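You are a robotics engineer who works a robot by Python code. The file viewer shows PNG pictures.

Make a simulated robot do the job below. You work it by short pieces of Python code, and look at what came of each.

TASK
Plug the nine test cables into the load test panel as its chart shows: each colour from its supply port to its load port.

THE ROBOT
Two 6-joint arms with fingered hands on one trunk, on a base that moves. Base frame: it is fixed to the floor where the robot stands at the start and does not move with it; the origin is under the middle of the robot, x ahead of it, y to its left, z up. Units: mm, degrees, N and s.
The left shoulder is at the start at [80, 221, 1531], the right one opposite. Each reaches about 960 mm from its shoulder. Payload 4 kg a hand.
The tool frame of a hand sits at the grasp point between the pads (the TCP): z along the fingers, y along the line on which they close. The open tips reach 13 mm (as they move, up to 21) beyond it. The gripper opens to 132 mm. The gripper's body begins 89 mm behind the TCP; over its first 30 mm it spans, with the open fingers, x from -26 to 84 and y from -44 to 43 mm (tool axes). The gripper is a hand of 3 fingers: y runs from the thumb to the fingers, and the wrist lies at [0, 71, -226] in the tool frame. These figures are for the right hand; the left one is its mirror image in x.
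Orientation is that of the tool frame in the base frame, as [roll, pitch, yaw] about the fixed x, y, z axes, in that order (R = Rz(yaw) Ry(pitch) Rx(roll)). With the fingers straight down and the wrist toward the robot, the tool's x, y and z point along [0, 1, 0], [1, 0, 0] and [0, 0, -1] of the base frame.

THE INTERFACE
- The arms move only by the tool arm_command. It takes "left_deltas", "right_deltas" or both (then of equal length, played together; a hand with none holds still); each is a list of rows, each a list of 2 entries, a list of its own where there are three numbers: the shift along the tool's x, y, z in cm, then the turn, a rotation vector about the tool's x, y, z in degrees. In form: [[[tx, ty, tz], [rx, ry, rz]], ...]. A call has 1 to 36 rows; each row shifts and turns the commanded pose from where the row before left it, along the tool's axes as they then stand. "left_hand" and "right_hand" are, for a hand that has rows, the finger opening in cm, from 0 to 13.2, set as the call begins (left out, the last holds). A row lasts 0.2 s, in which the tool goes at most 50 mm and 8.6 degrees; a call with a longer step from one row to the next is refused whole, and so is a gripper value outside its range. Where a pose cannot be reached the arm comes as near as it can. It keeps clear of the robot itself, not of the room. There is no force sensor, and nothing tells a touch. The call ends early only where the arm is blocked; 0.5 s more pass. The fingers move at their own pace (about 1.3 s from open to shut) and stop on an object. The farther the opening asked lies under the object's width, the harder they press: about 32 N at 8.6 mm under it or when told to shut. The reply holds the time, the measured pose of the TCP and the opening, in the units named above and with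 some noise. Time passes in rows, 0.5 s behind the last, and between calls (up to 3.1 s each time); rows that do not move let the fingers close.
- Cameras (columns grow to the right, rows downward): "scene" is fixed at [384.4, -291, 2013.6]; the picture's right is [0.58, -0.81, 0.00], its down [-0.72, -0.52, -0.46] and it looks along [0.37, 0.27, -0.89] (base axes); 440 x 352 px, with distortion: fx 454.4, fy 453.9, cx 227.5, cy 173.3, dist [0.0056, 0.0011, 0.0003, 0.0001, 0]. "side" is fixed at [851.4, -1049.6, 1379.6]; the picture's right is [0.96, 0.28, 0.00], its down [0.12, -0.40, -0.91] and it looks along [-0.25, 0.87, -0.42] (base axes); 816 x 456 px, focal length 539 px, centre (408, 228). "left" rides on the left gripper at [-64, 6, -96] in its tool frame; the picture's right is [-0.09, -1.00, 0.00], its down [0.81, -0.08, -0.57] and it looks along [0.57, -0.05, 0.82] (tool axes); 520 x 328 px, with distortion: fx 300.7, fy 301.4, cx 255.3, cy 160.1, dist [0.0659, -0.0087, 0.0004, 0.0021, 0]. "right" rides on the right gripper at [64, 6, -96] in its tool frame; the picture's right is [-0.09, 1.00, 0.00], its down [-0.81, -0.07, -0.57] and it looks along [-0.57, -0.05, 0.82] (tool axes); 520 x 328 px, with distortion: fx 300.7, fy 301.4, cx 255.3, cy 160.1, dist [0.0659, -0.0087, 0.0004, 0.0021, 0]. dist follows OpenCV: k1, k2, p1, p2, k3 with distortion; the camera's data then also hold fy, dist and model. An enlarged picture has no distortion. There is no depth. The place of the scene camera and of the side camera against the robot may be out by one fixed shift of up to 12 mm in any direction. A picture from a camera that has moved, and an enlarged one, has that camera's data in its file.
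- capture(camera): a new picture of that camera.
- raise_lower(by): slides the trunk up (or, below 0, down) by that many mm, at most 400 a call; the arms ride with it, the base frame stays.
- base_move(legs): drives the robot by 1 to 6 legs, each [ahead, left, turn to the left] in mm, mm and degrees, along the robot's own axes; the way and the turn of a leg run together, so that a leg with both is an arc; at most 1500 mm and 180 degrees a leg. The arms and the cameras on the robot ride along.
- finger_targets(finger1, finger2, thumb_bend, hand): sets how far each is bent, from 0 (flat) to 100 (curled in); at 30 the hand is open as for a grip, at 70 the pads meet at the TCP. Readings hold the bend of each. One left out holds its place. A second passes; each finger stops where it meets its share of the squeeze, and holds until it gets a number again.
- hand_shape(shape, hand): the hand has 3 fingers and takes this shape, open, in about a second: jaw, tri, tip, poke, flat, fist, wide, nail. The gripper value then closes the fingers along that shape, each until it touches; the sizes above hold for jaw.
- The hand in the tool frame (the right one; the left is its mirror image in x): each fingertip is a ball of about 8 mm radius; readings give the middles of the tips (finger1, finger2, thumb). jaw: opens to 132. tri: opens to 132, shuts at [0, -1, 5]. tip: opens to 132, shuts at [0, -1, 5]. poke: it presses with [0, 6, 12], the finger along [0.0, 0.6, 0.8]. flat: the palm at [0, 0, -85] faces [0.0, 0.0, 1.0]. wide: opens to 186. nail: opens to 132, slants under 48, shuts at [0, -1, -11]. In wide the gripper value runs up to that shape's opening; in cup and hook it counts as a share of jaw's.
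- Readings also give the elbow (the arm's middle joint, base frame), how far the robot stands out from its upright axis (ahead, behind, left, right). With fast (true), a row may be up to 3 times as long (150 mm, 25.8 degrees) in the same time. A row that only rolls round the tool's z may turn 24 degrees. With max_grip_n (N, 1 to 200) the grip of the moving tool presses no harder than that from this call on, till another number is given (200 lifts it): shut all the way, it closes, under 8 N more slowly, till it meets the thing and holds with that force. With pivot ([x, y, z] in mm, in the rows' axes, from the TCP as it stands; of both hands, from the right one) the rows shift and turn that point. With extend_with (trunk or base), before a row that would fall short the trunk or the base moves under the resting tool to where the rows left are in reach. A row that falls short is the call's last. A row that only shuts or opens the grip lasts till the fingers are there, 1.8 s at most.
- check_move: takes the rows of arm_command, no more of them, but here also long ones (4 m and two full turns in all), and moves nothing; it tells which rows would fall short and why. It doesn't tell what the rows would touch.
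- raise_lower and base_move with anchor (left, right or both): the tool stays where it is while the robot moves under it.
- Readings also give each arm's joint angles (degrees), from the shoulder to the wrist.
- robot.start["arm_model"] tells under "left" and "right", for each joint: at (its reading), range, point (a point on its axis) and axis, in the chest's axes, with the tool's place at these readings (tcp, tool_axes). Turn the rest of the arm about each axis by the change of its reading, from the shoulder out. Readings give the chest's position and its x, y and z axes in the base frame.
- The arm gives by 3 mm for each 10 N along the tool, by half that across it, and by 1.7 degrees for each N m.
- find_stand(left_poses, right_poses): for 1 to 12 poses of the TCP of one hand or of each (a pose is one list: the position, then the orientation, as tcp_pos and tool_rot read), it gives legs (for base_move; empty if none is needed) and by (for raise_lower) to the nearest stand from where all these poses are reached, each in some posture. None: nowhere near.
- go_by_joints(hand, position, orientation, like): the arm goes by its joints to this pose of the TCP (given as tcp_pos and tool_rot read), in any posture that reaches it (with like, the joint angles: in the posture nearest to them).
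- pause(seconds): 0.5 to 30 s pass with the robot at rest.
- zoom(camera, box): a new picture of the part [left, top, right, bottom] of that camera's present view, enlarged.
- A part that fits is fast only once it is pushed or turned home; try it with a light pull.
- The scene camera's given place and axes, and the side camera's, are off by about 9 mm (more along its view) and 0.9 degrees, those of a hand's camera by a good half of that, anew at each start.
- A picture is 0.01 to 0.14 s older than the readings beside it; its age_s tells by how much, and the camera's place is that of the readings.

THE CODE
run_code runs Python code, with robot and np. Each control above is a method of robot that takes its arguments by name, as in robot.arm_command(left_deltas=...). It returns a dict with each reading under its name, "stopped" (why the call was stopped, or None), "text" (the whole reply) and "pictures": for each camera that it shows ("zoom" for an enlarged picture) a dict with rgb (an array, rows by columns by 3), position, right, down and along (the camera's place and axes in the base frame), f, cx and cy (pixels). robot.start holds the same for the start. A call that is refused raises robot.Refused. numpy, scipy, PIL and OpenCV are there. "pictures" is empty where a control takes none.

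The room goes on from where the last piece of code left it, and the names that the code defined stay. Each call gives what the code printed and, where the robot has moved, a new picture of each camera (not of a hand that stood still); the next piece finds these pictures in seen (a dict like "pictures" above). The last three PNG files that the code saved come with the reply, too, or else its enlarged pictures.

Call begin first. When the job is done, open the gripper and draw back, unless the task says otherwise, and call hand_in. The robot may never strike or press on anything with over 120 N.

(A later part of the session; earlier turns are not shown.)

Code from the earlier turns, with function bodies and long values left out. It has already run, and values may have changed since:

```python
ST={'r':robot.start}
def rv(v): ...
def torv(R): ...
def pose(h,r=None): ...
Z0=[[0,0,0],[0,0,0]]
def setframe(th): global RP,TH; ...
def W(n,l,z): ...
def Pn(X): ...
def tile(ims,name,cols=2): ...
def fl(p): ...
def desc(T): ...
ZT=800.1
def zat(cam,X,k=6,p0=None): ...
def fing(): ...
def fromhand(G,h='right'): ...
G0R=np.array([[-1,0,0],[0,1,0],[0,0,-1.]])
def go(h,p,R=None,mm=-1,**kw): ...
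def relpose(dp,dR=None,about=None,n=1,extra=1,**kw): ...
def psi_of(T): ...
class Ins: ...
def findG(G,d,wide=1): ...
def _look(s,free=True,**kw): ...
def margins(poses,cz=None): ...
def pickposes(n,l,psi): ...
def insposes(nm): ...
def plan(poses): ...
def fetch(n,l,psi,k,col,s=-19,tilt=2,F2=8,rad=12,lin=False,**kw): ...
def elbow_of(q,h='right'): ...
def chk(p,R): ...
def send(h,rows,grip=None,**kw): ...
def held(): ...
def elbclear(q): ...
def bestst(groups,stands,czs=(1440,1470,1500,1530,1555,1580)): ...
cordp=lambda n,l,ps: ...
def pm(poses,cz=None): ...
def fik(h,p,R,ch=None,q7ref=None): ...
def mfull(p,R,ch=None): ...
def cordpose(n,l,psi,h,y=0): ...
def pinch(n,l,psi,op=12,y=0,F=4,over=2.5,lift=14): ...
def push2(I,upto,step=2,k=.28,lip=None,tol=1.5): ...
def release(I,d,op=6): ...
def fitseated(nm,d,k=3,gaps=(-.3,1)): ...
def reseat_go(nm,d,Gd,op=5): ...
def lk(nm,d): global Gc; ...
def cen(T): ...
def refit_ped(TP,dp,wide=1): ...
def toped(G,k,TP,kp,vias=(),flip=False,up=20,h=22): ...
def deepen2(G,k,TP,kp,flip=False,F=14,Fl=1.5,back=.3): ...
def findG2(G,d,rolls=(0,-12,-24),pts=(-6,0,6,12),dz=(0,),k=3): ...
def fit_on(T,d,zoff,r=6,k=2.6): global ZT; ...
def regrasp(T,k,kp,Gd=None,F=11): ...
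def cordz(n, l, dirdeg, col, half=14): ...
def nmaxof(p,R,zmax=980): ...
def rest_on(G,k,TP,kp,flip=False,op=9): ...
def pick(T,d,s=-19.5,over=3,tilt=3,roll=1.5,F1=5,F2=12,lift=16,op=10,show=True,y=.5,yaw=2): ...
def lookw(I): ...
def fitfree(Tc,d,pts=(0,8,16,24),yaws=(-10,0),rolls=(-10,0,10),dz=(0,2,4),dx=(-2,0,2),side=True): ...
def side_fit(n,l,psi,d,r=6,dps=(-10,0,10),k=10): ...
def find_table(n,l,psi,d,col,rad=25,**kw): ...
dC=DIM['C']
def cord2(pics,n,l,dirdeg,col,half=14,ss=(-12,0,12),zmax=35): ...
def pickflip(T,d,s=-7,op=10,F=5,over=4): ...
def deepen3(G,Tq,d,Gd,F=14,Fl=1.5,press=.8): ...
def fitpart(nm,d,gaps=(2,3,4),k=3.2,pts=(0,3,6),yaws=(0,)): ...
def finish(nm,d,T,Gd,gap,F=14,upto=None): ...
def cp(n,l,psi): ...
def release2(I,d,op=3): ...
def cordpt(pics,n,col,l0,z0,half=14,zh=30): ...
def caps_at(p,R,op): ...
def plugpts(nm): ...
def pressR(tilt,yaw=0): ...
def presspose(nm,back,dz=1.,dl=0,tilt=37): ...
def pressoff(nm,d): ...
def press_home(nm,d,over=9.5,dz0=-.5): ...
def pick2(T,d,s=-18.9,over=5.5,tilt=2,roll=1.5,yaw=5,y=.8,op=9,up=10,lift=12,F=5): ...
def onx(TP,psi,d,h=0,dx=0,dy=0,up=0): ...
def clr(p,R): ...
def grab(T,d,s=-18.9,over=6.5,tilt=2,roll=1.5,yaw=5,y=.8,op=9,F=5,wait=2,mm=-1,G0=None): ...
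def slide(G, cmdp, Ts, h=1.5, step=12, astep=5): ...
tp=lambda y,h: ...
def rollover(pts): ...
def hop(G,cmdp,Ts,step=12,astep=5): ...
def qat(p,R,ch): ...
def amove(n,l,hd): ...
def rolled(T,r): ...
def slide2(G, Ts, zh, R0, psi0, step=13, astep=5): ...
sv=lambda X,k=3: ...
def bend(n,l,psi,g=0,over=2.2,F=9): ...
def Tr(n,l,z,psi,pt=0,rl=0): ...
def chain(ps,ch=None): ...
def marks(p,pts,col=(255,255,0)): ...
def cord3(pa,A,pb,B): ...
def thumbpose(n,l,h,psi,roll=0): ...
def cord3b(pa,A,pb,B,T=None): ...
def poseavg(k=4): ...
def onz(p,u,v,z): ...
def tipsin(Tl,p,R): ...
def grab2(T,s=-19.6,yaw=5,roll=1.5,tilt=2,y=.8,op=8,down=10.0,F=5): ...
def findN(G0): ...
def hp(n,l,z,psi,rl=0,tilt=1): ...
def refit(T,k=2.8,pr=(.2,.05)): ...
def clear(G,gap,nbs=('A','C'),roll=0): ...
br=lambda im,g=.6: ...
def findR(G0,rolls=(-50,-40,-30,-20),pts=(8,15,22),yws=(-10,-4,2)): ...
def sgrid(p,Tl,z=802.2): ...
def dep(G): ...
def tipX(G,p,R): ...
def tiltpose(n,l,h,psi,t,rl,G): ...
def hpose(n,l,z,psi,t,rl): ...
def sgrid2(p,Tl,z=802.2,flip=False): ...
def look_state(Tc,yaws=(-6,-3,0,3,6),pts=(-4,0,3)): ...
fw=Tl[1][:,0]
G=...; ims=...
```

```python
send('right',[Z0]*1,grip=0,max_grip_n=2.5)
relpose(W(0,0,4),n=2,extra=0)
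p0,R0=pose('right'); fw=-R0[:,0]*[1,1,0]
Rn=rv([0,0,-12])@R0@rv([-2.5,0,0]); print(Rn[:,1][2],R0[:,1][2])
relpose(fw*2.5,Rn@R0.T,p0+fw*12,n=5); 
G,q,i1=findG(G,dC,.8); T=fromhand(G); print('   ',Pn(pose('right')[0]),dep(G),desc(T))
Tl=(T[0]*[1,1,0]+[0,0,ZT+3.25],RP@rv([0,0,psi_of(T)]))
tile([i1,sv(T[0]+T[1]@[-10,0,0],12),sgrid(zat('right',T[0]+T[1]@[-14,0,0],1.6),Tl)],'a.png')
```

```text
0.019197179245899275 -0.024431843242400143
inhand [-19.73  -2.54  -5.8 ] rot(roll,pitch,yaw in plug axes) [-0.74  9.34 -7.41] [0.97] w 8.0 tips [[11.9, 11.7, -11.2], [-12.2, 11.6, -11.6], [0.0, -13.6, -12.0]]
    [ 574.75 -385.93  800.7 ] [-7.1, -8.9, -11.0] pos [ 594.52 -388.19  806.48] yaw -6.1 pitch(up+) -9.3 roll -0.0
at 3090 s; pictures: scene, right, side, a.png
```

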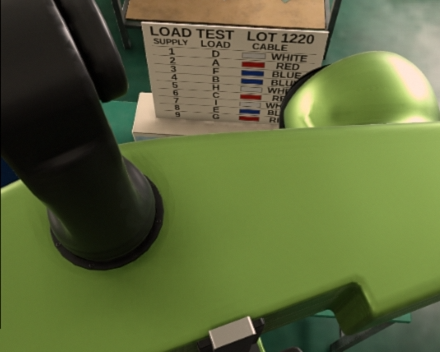

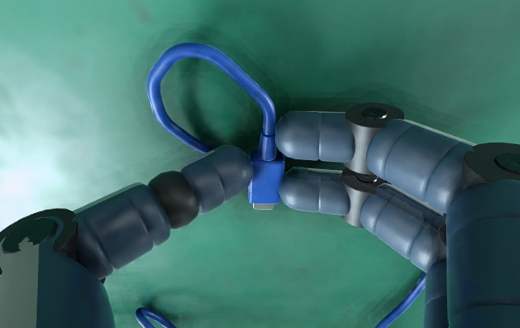

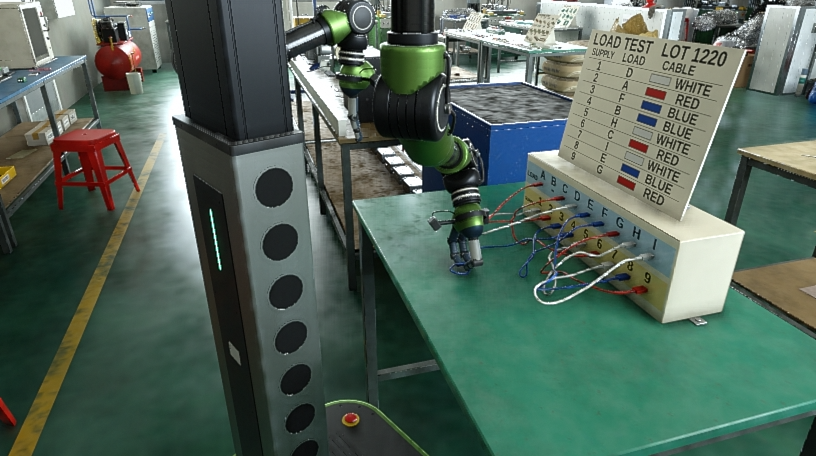

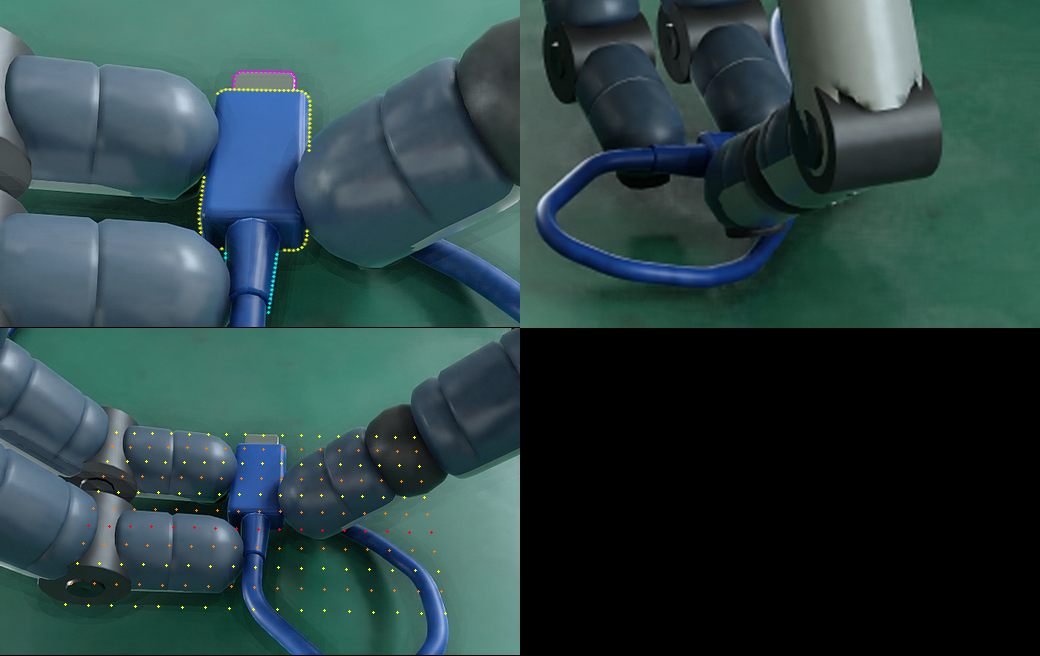

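```python
p0,R0=pose('right'); fw=-R0[:,0]*[1,1,0]
Rn=R0@rv([5,0,0]); relpose(W(0,0,0),Rn@R0.T,p0+R0[:,1]*10,n=2,extra=0)
relpose(W(0,0,-1.5),n=1,extra=0)
send('right',[Z0]*1,grip=0,max_grip_n=1)
ims=[]
for d_ in (1.3,1.3):
    relpose(W(0,0,-d_),n=2,extra=5)
    G,q,i1=findG((G[0]+[0,0,-.7],G[1]@rv([0,-1,0])),dC,.8); T=fromhand(G); print('   ',Pn(pose('right')[0]),dep(G),desc(T))
    ims+=[i1,sv(T[0]+T[1]@[-10,0,0],12)]
    if torv(G0R.T@G[1])[1]<3: break
tile(ims,'a.png')
```

```text
inhand [-19.8   -2.59  -6.02] rot(roll,pitch,yaw in plug axes) [-1.76  7.91 -7.72] [0.94] w 7.9 tips [[12.2, 11.7, -10.1], [-12.0, 12.1, -10.4], [0.0, -13.6, -12.0]]
    [ 574.37 -385.22  799.5 ] [-7.0, -8.7, -10.4] pos [ 594.17 -387.09  805.77] yaw -7.3 pitch(up+) -7.0 roll -5.8
inhand [-19.77  -2.62  -6.47] rot(roll,pitch,yaw in plug axes) [-3.41  7.32 -7.8 ] [0.93] w 8.0 tips [[12.2, 11.7, -10.1], [-12.0, 12.1, -10.4], [0.0, -13.6, -12.0]]
    [ 574.35 -385.44  799.1 ] [-7.2, -9.1, -10.4] pos [ 594.11 -387.31  805.86] yaw -7.5 pitch(up+) -6.1 roll -7.4
at 3094 s; pictures: scene, right, side, a.png
```

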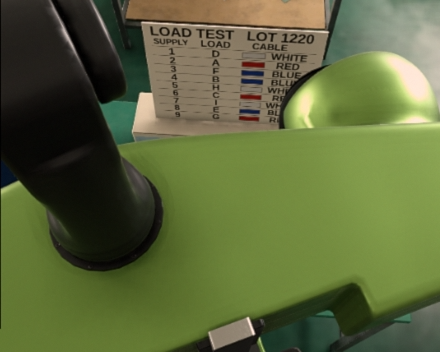

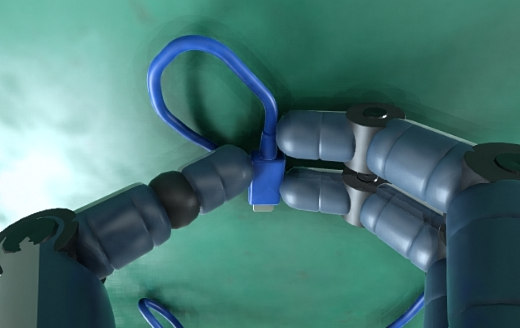

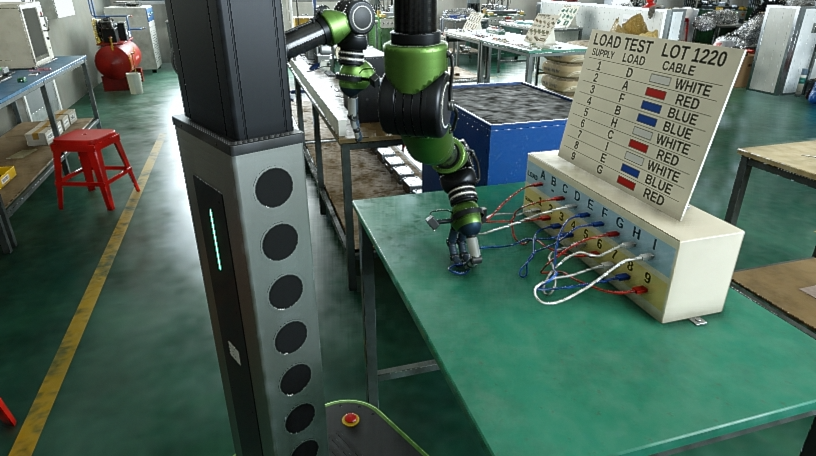

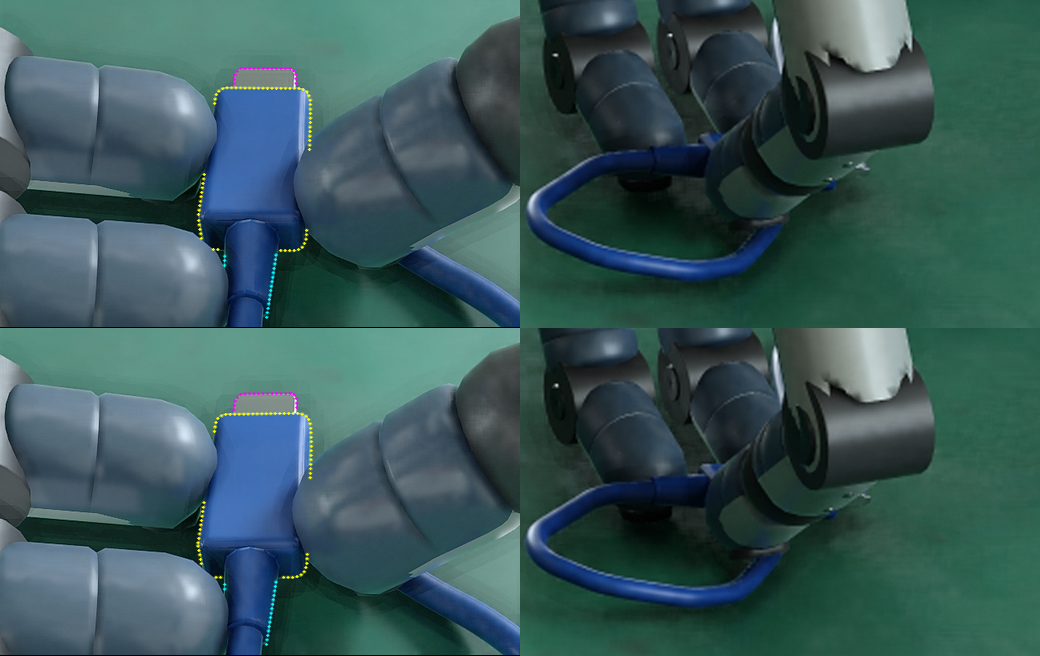

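```python
send('right',[Z0]*1,grip=0,max_grip_n=3)
relpose(W(0,0,14),n=4,extra=0)
go('right',*hpose(570,-386,818,15,0,1.2),step=5,astep=4)
go('right',*hpose(574.5,-386.5,805,13,0,1.2),step=4); send('right',[Z0])
G,q,i1=findG(G,dC,.7); T=fromhand(G); print(dep(G),desc(T),Pn(pose('right')[0]))
Tl=(T[0]*[1,1,0]+[0,0,ZT+3.25],RP@rv([0,0,psi_of(T)]))
PB=zat('side',T[0]+T[1]@[-10,0,-5],14)
tile([sgrid(zat('right',T[0]+T[1]@[-14,0,0],1.3),Tl),sgrid(zat('right',T[0]+T[1]@[-14,0,0],2.4),Tl),sgrid2(PB,Tl)[64:392,148:668],PB['rgb'][64:392,148:668]],'a.png')
```

```text
inhand [-20.06  -2.89  -5.56] rot(roll,pitch,yaw in plug axes) [-4.36  8.28 -8.3 ] [0.94] w 7.4 tips [[12.2, 11.7, -10.1], [-12.0, 12.1, -10.4], [0.0, -13.6, -12.0]]
[-6.4, -8.6, -9.9] pos [ 594.39 -384.48  810.22] yaw 4.5 pitch(up+) -8.0 roll -6.3 [ 574.21 -386.41  804.7 ]
at 3099 s; pictures: scene, right, side, a.png
```

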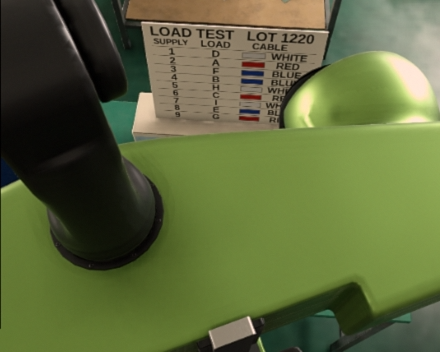

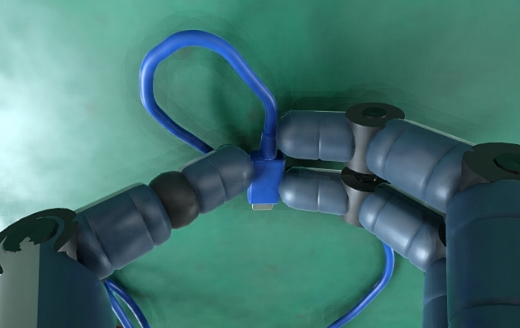

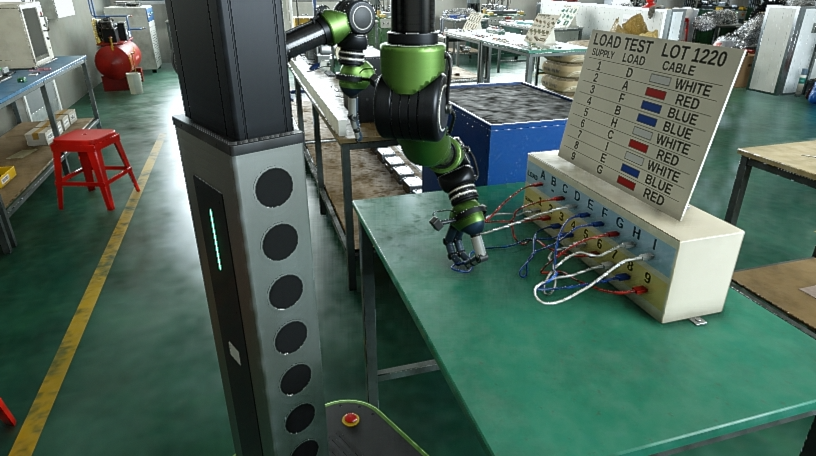

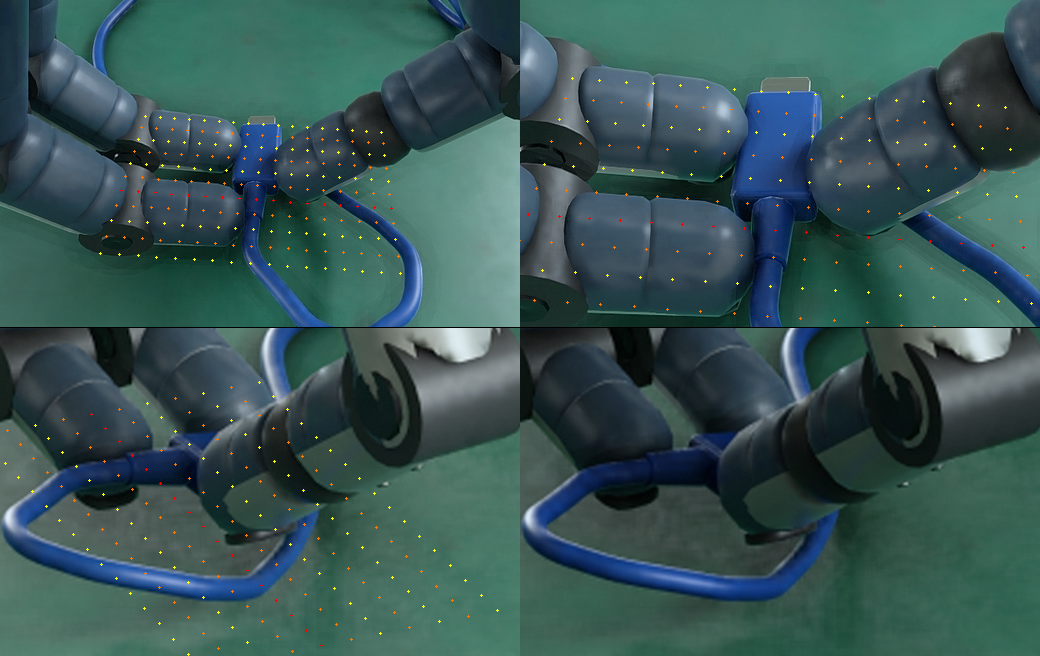

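```python
fw=Tl[1][:,0]; p0,R0=pose('right')
relpose(-2*fw,rv([0,0,3]),p0,n=2,extra=0); relpose(W(0,0,-4),n=3,extra=1)
G,q,i1=findG(G,dC,.7); T=fromhand(G); print(dep(G),desc(T),Pn(pose('right')[0])); ims=[i1,sv(T[0]+T[1]@[-10,0,0],12)]
relpose(W(0,0,-2),n=2,extra=1)
G,q,i1=findG(G,dC,.7); T=fromhand(G); print(dep(G),desc(T),Pn(pose('right')[0])); ims+=[i1,sv(T[0]+T[1]@[-10,0,0],12)]
tile(ims,'a.png')
```

```text
inhand [-19.46  -2.84  -6.23] rot(roll,pitch,yaw in plug axes) [-4.01  8.82 -7.96] [0.93] w 7.4 tips [[12.2, 11.7, -10.1], [-12.0, 12.1, -10.4], [0.0, -13.6, -12.0]]
[-7.1, -9.4, -10.9] pos [ 590.59 -384.66  807.05] yaw 7.4 pitch(up+) -8.7 roll -6.0 [ 571.1  -387.41  800.9 ]
inhand [-19.41  -2.87  -6.49] rot(roll,pitch,yaw in plug axes) [-3.43  8.48 -8.1 ] [0.93] w 7.4 tips [[12.2, 11.7, -10.1], [-12.0, 12.1, -10.4], [0.0, -13.6, -12.0]]
[-7.3, -9.5, -11.0] pos [ 590.81 -384.63  805.49] yaw 7.3 pitch(up+) -8.2 roll -5.5 [ 571.37 -387.35  799.  ]
at 3101 s; pictures: scene, right, side, a.png
```

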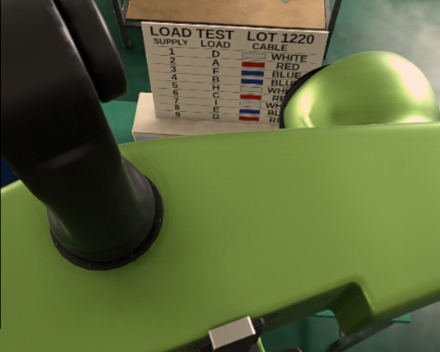

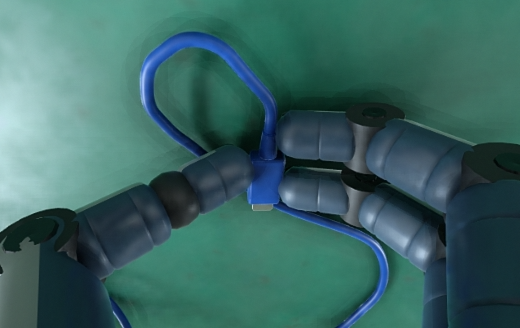

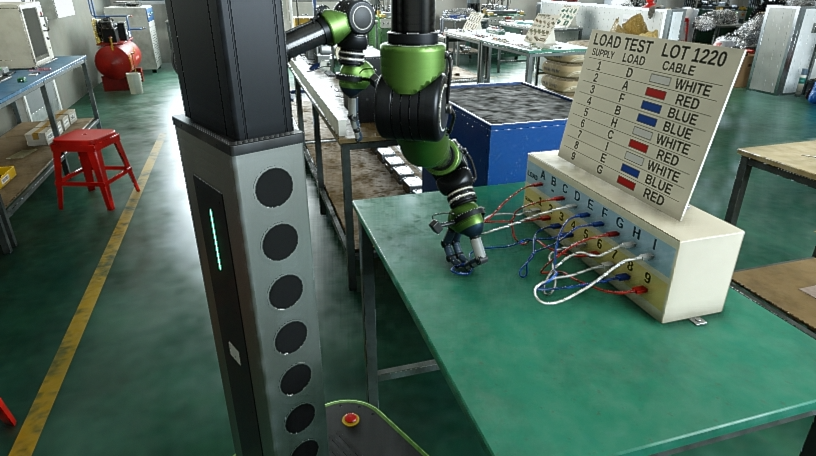

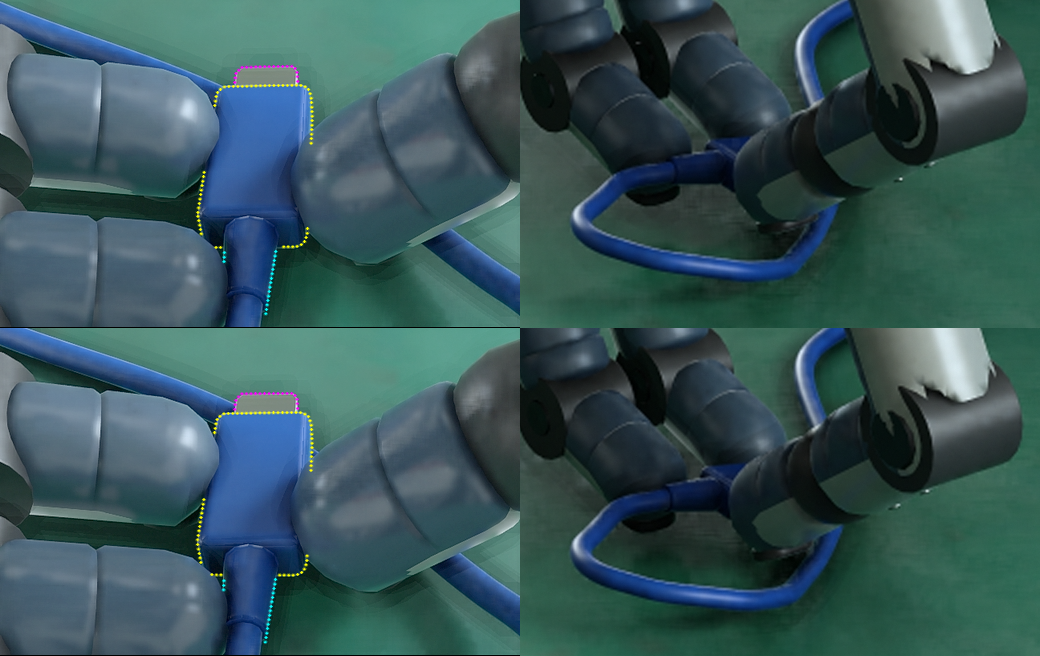

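```python
relpose(W(0,0,1.5),n=1,extra=0)
p0,R0=pose('right'); fw=-R0[:,0]*[1,1,0]
relpose(fw*4,rv([0,0,-12]),p0-R0[:,1]*10,n=6,extra=1)
G,q,i1=findG(G,dC,.7); T=fromhand(G); print(dep(G),desc(T),Pn(pose('right')[0]))
Tl=(T[0]*[1,1,0]+[0,0,ZT+3.25],RP@rv([0,0,psi_of(T)]))
tile([i1,sv(T[0]+T[1]@[-10,0,0],12),sgrid(zat('right',T[0]+T[1]@[-10,0,0],1.8),Tl)],'a.png')
```

```text
inhand [-19.9   -2.9   -5.76] rot(roll,pitch,yaw in plug axes) [-4.33  8.42 -8.3 ] [0.96] w 7.4 tips [[12.2, 11.7, -10.1], [-12.0, 12.1, -10.4], [0.0, -13.6, -12.0]]
[-6.6, -8.9, -10.2] pos [ 599.13 -387.31  806.22] yaw -4.5 pitch(up+) -8.2 roll -6.2 [ 579.05 -386.04  800.5 ]
at 3103 s; pictures: scene, right, side, a.png
```

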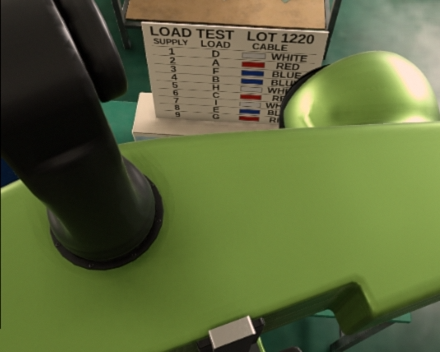

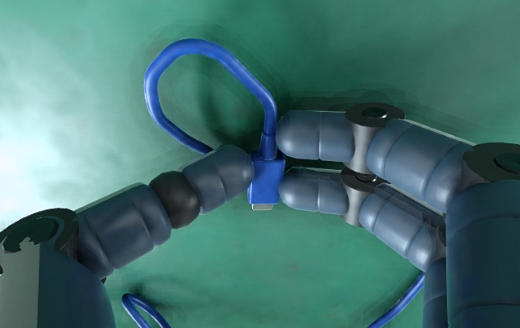

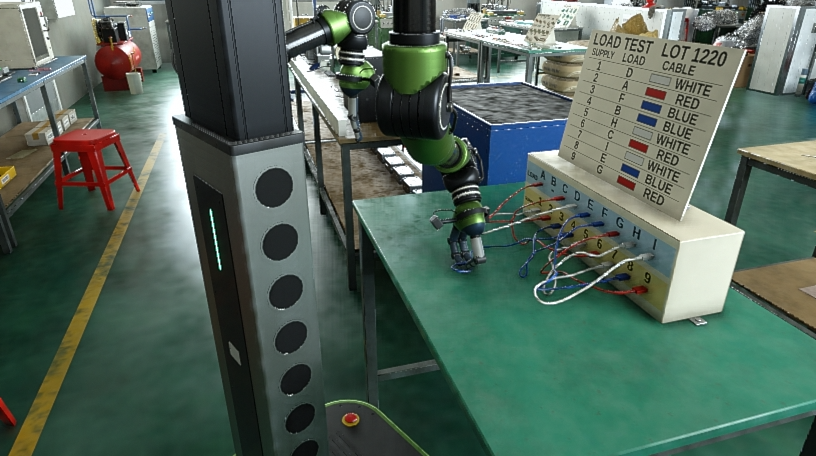

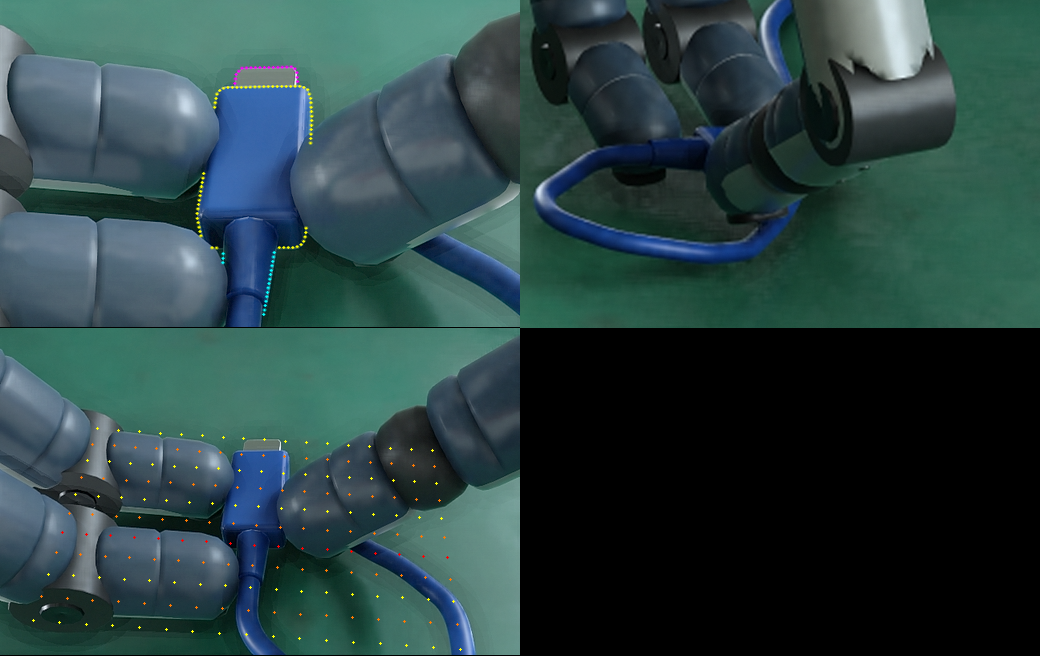

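```python
send('right',[Z0]*1,grip=0,max_grip_n=1.5)
relpose(W(0,0,-3.0),n=3,extra=1)
G,q,i1=findG((G[0]+[0,0,-1],G[1]@rv([0,-1,0])),dC,.8); T=fromhand(G); print(dep(G),desc(T),Pn(pose('right')[0])); ims=[i1,sv(T[0]+T[1]@[-10,0,0],12)]
W0=ST['r']['right_grip_width']; print(W0)
tile(ims,'a.png')
```

```text
inhand [-19.68  -3.2   -6.53] rot(roll,pitch,yaw in plug axes) [-3.34  7.51 -8.35] [0.95] w 8.0 tips [[12.2, 11.7, -10.1], [-11.8, 12.4, -11.1], [0.0, -13.6, -12.0]]
[-7.3, -9.2, -10.5] pos [ 597.29 -387.05  806.6 ] yaw -4.5 pitch(up+) -7.3 roll -5.1 [ 577.4  -385.47  800.1 ]
8.0
at 3105 s; pictures: scene, side, a.png
```

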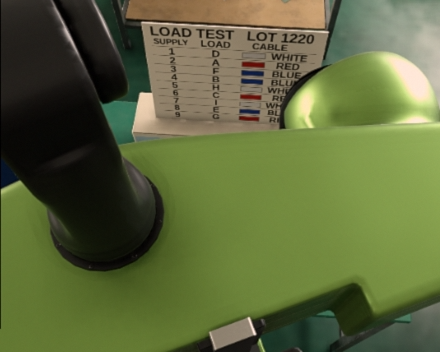

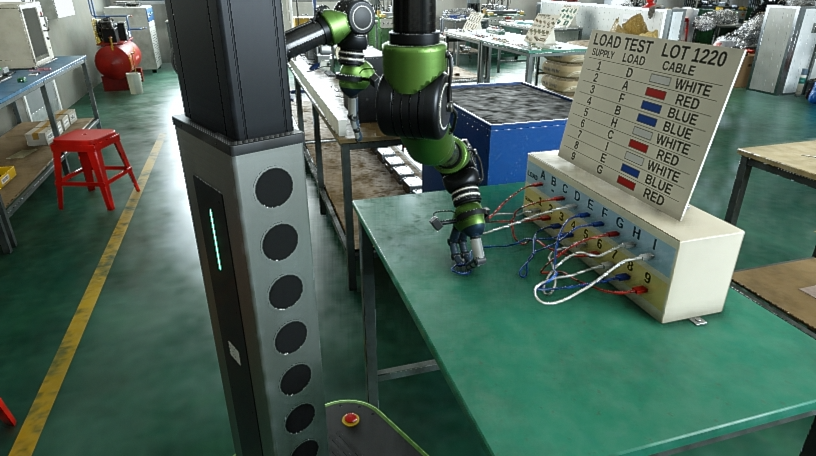

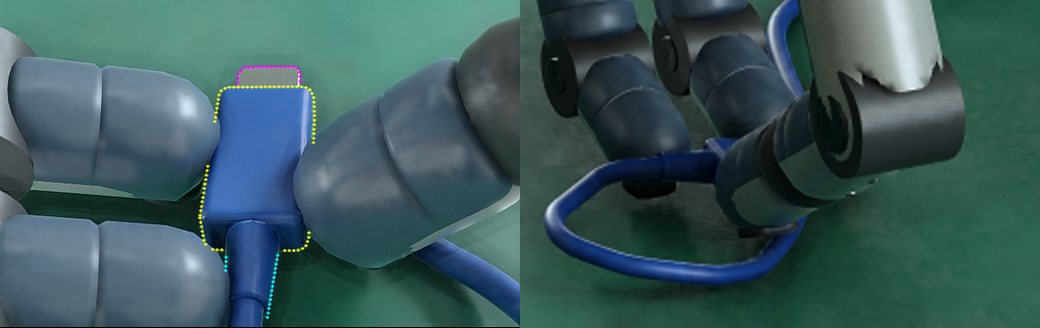

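```python
send('right',[Z0]*1,grip=0,max_grip_n=2.5)
relpose(W(0,0,3.5),n=2,extra=0)
p0,R0=pose('right'); fw=-R0[:,0]*[1,1,0]
relpose(-fw*2,rv([0,0,4]),p0-R0[:,1]*10,n=3,extra=1)
G,q,i1=findG(G,dC,.7); T=fromhand(G); print(dep(G),desc(T),Pn(pose('right')[0])); ims=[i1,sv(T[0]+T[1]@[-10,0,0],12)]
send('right',[Z0]*1,grip=0,max_grip_n=1.5)
relpose(W(0,0,-3.3),n=3,extra=2)
G,q,i1=findG((G[0]+[0,0,-1],G[1]@rv([0,-1,0])),dC,.8); T=fromhand(G); print(dep(G),desc(T),Pn(pose('right')[0])); ims+=[i1,sv(T[0]+T[1]@[-10,0,0],12)]
tile(ims,'a.png')
```

```text
inhand [-20.06  -2.82  -5.55] rot(roll,pitch,yaw in plug axes) [-0.31  8.05 -7.68] [0.97] w 7.8 tips [[12.4, 10.5, -9.3], [-11.8, 12.4, -11.1], [0.3, -13.6, -12.2]]
[-6.8, -8.2, -10.1] pos [ 595.51 -385.42  807.5 ] yaw 0.1 pitch(up+) -8.2 roll -2.0 [ 575.24 -385.53  802.  ]
inhand [-19.74  -3.    -7.  ] rot(roll,pitch,yaw in plug axes) [-2.28  6.67 -7.94] [0.94] w 8.4 tips [[12.4, 10.5, -9.3], [-11.8, 12.4, -11.1], [0.4, -12.7, -11.5]]
[-7.8, -9.4, -10.6] pos [ 594.75 -385.76  806.67] yaw -0.3 pitch(up+) -6.6 roll -4.1 [ 574.77 -385.71  799.7 ]
at 3108 s; pictures: scene, right, side, a.png
```

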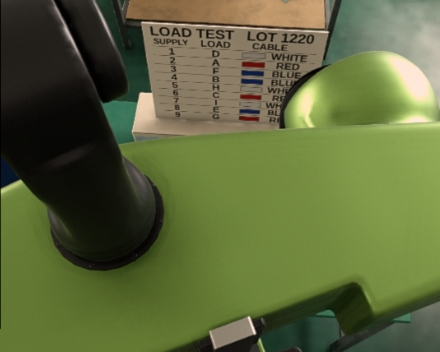

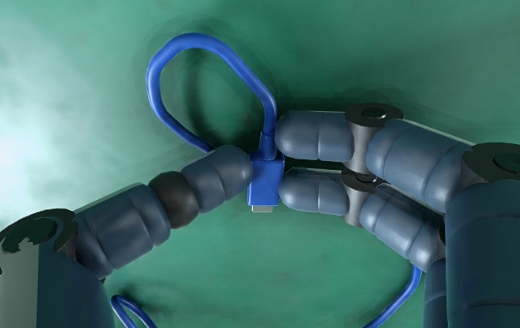

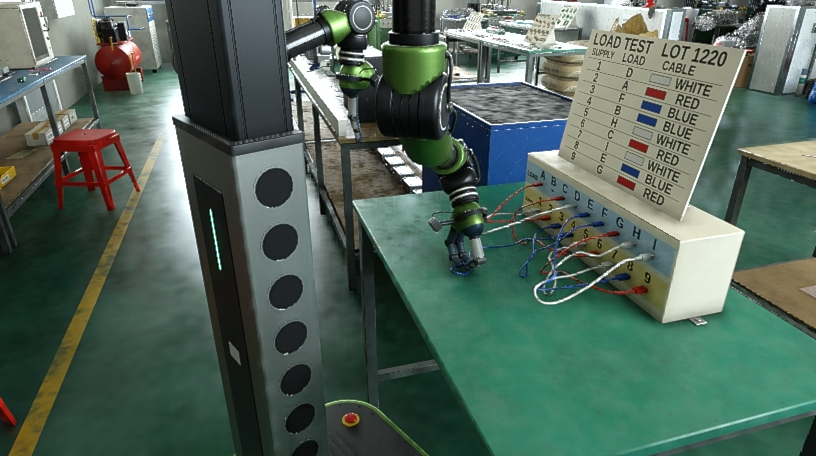

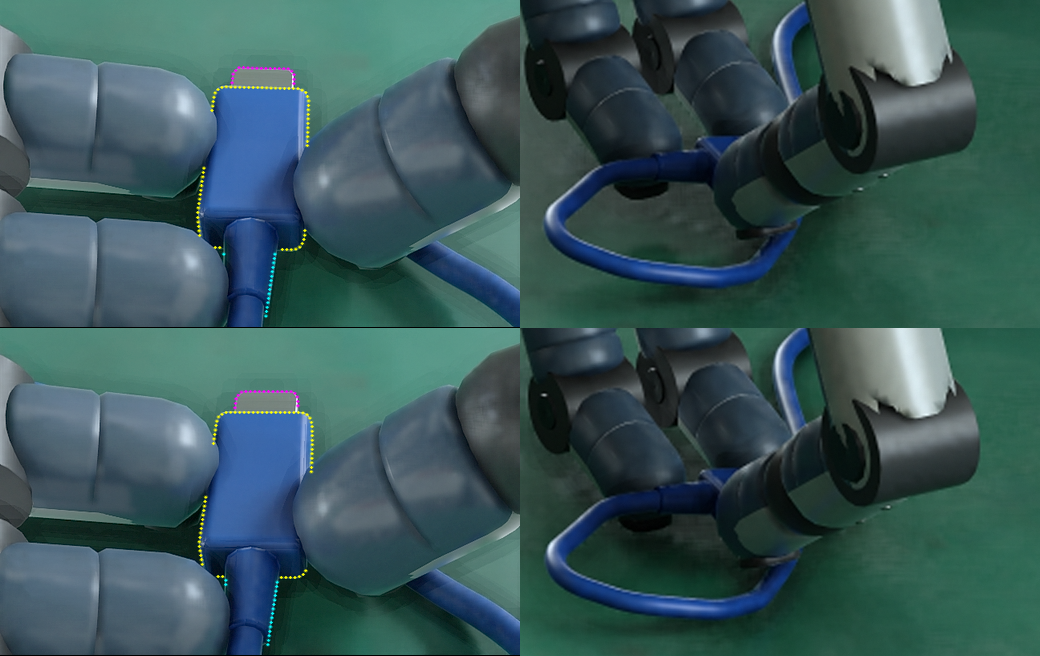

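```python
ims=[]
def cmdpose(n,l,z,psi,rl=1.2,t=0): go('right',*hpose(n,l,z,psi,t,rl),step=3,astep=3)
for (n_,l_,ps_) in [(574.0,-386,10.0),(573.2,-386.5,11.5)]:
    send('right',[Z0]*1,grip=0,max_grip_n=2.5)
    relpose(W(0,0,5),n=2,extra=1)
    cmdpose(n_,l_,803,ps_); send('right',[Z0])
    send('right',[Z0]*1,grip=0,max_grip_n=1.5)
    cmdpose(n_,l_,797.3,ps_); send('right',[Z0]*2)
    G,q,i1=findG((G[0]+[0,0,-.5],G[1]@rv([0,-1,0])),dC,.8); T=fromhand(G); print(dep(G),desc(T),Pn(pose('right')[0])); ims+=[i1,sv(T[0]+T[1]@[-10,0,0],12)]
    if pose('right')[0][2]<798.5 or torv(G0R.T@G[1])[1]<4: break
tile(ims,'a.png')
```

```text
inhand [-19.73  -2.81  -7.48] rot(roll,pitch,yaw in plug axes) [-3.6   6.03 -7.78] [0.94] w 8.4 tips [[12.4, 10.5, -9.3], [-11.8, 12.4, -11.1], [-0.3, -13.7, -12.6]]
[-8.0, -9.7, -10.6] pos [ 592.53 -385.65  806.54] yaw 1.7 pitch(up+) -5.3 roll -5.3 [ 572.68 -386.4   798.9 ]
inhand [-19.66  -3.02  -7.61] rot(roll,pitch,yaw in plug axes) [-3.53  5.92 -7.76] [0.95] w 8.5 tips [[12.4, 10.5, -9.3], [-11.8, 12.4, -11.1], [0.3, -13.4, -12.8]]
[-8.1, -9.8, -10.7] pos [ 591.74 -386.46  806.15] yaw 3.4 pitch(up+) -5.3 roll -5.2 [ 571.93 -387.58  798.4 ]
at 3116 s; pictures: scene, right, side, a.png
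```

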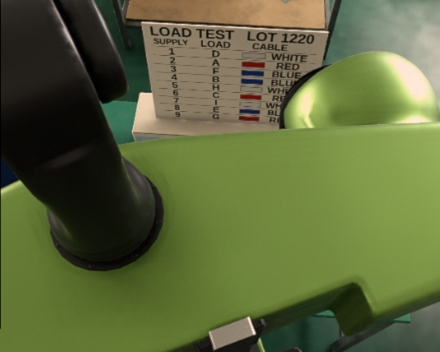

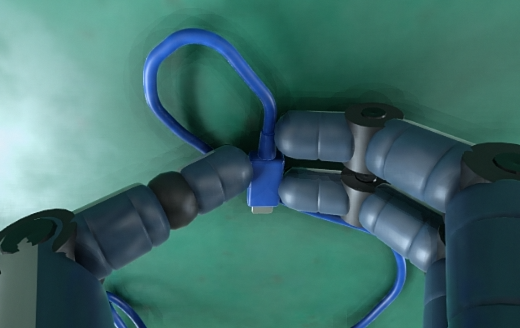

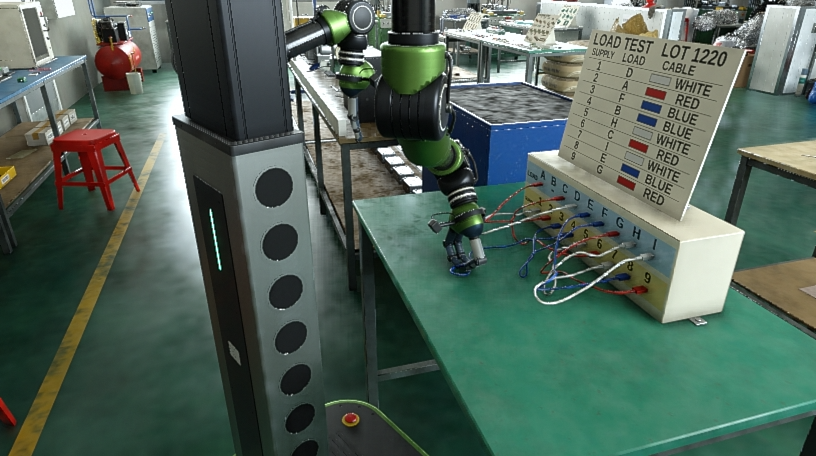

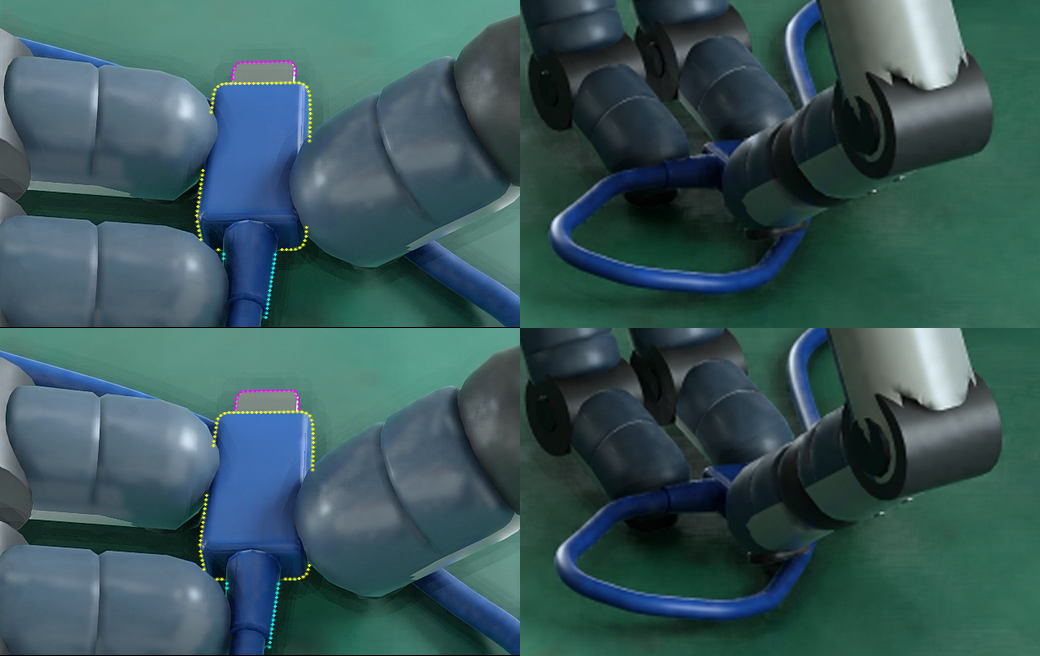

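```python
send('right',[Z0]*2,grip=9.2,max_grip_n=200); print(fing(),Pn(pose('right')[0]))
G,q,i1=findG((G[0]+[0,0,-.7],G[1]@rv([0,-1.5,0])),dC,1); T=fromhand(G); print(dep(G),desc(T)); ims=[i1,sv(T[0]+T[1]@[-10,0,0],12)]
tile(ims,'a.png')
```

```text
w 9.1 tips [[12.1, 12.6, -9.8], [-11.9, 13.1, -11.4], [0.0, -12.9, -12.5]] [ 571.99 -387.5   798.6 ]
inhand [-19.76  -2.45  -7.69] rot(roll,pitch,yaw in plug axes) [-3.76  4.15 -8.07] [0.94] w 9.1 tips [[12.1, 12.6, -9.8], [-11.9, 13.1, -11.4], [0.0, -12.9, -12.5]]
[-7.9, -9.4, -9.8] pos [ 591.78 -385.79  806.42] yaw 3.2 pitch(up+) -3.5 roll -5.3
at 3117 s; pictures: scene, side, a.png
```

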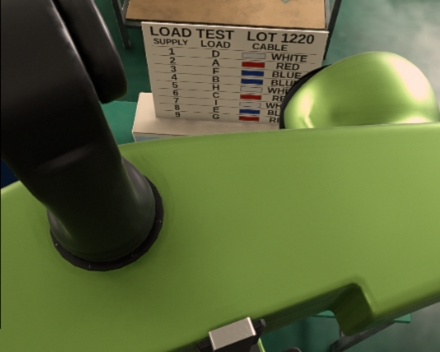

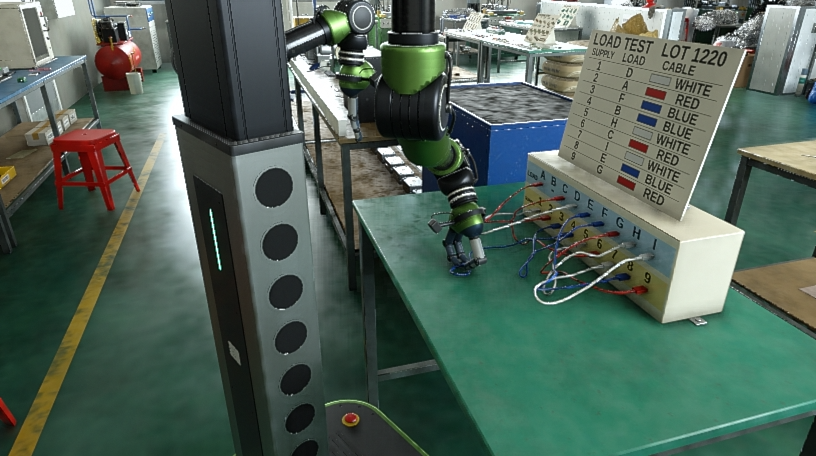

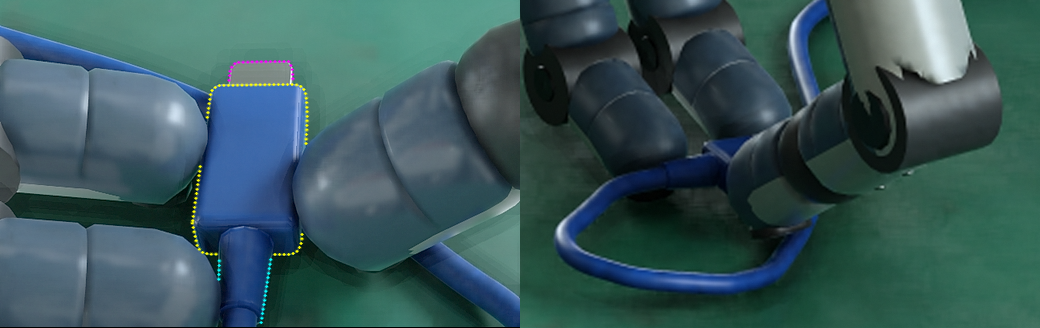

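```python
Tl=(T[0]*[1,1,0]+[0,0,ZT+3.25],RP@rv([0,0,psi_of(T)])); print(tipsin(Tl,*pose('right')))
PW=zat('right',T[0]+T[1]@[-4,8,0],3)
tile([sgrid(PW,Tl,802.0),br(fl(PW),.7)],'a.png')
```

```text
[array([-33.7,  10.3,   8. ]), array([-10. ,  14.3,   9.6]), array([-18.1, -13.1,  11.3])]
at 3117 s; pictures: a.png
```

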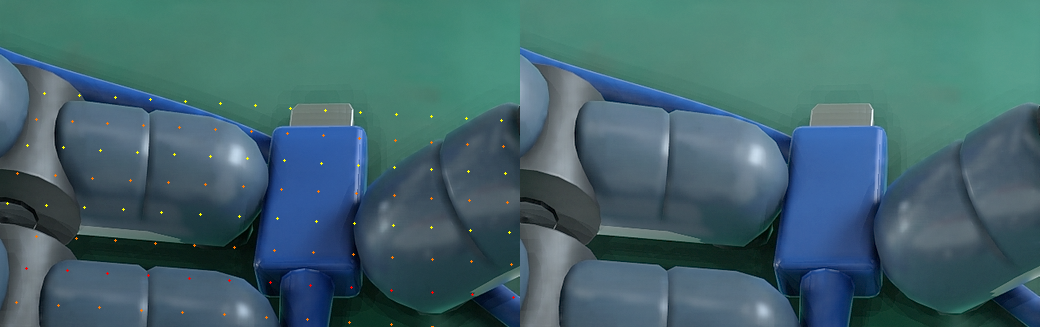

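```python
send('right',[Z0]*3,grip=0,max_grip_n=2)
cmdpose(572.3,-387.3,799.8,11.5,-1.5); send('right',[Z0])
G,q,i1=findG(G,dC,.7); T=fromhand(G); print(dep(G),desc(T),Pn(pose('right')[0])); ims=[i1]
p0,R0=pose('right'); piv=W(572.3,-387.3,799.8)+RP@rv([0,0,11.5])@[5,-11,0]
pc=W(572.3,-387.3,799.8); pn=piv+rv([0,0,-13])@(pc-piv); print(Pn(pn))
cmdpose(*Pn(pn),-1.5,-1.5); send('right',[Z0])
G,q,i1=findG(G,dC,.7); T=fromhand(G); print(dep(G),desc(T),Pn(pose('right')[0]))
Tl=(T[0]*[1,1,0]+[0,0,ZT+3.25],RP@rv([0,0,psi_of(T)])); PN=Pn(pn)
tile(ims+[i1,sv(T[0]+T[1]@[-10,0,0],12),sgrid(zat('right',T[0]+T[1]@[-4,8,0],2),Tl,802.0)],'a.png')
```

```text
inhand [-19.98  -1.82  -7.67] rot(roll,pitch,yaw in plug axes) [-4.88  4.88 -4.63] [0.95] w 8.8 tips [[11.8, 12.1, -11.6], [-11.9, 13.1, -11.4], [0.1, -12.8, -12.5]]
[-7.9, -9.7, -10.2] pos [ 593.73 -384.92  806.63] yaw 6.8 pitch(up+) -4.8 roll -3.8 [ 573.75 -386.95  799.  ]
[ 574.68 -385.96  799.8 ]
inhand [-20.31  -1.79  -7.43] rot(roll,pitch,yaw in plug axes) [-5.21  4.68 -4.68] [0.96] w 8.8 tips [[11.8, 12.1, -11.6], [-11.9, 13.1, -11.4], [0.1, -12.8, -12.5]]
[-7.6, -9.5, -9.8] pos [ 593.52 -387.38  807.52] yaw -6.2 pitch(up+) -4.5 roll -3.8 [ 573.28 -384.88  800.1 ]
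at 3121 s; pictures: scene, right, side, a.png
```

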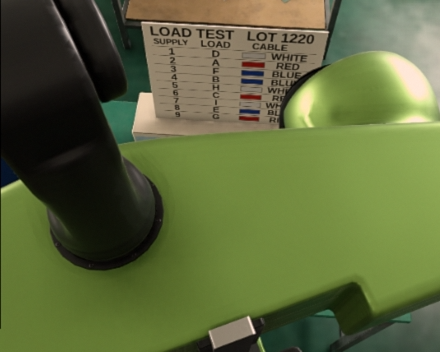

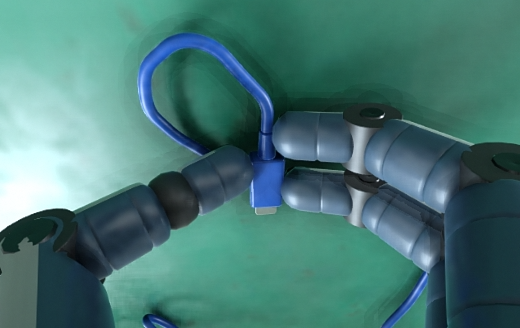

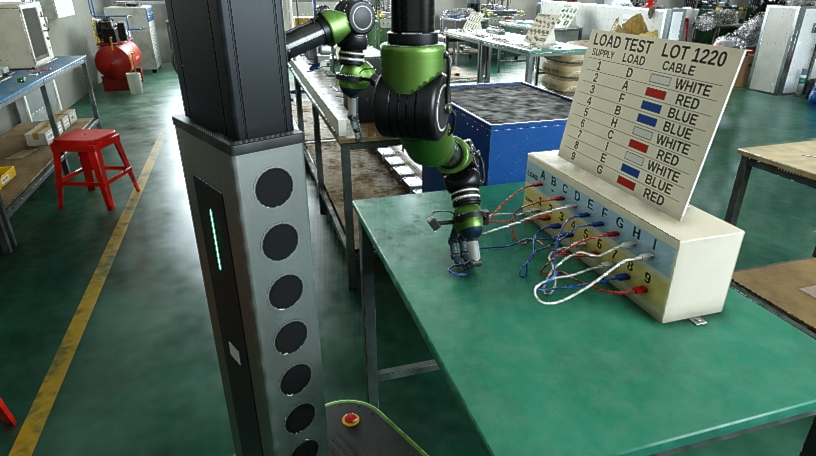

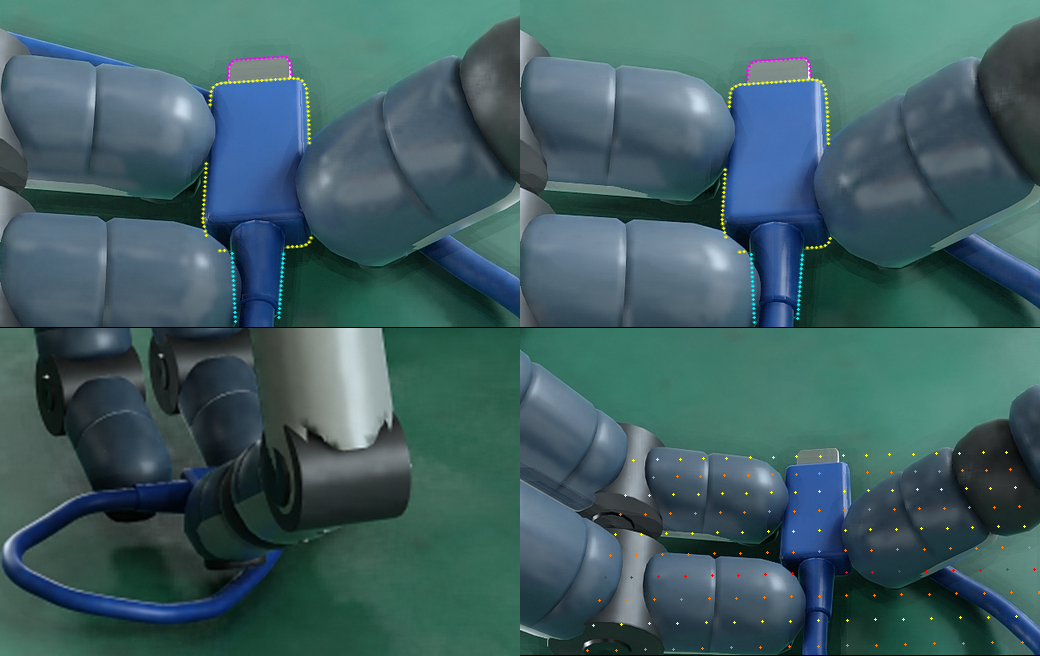

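```python
send('right',[Z0]*1,grip=0,max_grip_n=1.2)
cmdpose(PN[0],PN[1],797.4,-1.5,0.3); send('right',[Z0]*2)
G,q,i1=findG((G[0]+[0,0,-.7],G[1]@rv([2,-1,0])),dC,.8); T=fromhand(G); print(dep(G),desc(T),Pn(pose('right')[0]))
tile([i1,sv(T[0]+T[1]@[-10,0,0],12)],'a.png')
```

```text
inhand [-19.98  -1.63  -8.61] rot(roll,pitch,yaw in plug axes) [-10.1    2.36  -5.47] [0.99] w 8.0 tips [[11.9, 11.1, -10.0], [-12.5, 12.9, -10.2], [0.2, -11.5, -12.6]]
[-7.9, -10.3, -9.3] pos [ 595.07 -388.79  806.49] yaw -7.0 pitch(up+) -1.6 roll -10.7 [ 575.16 -386.78  797.8 ]
at 3123 s; pictures: scene, side, a.png
```

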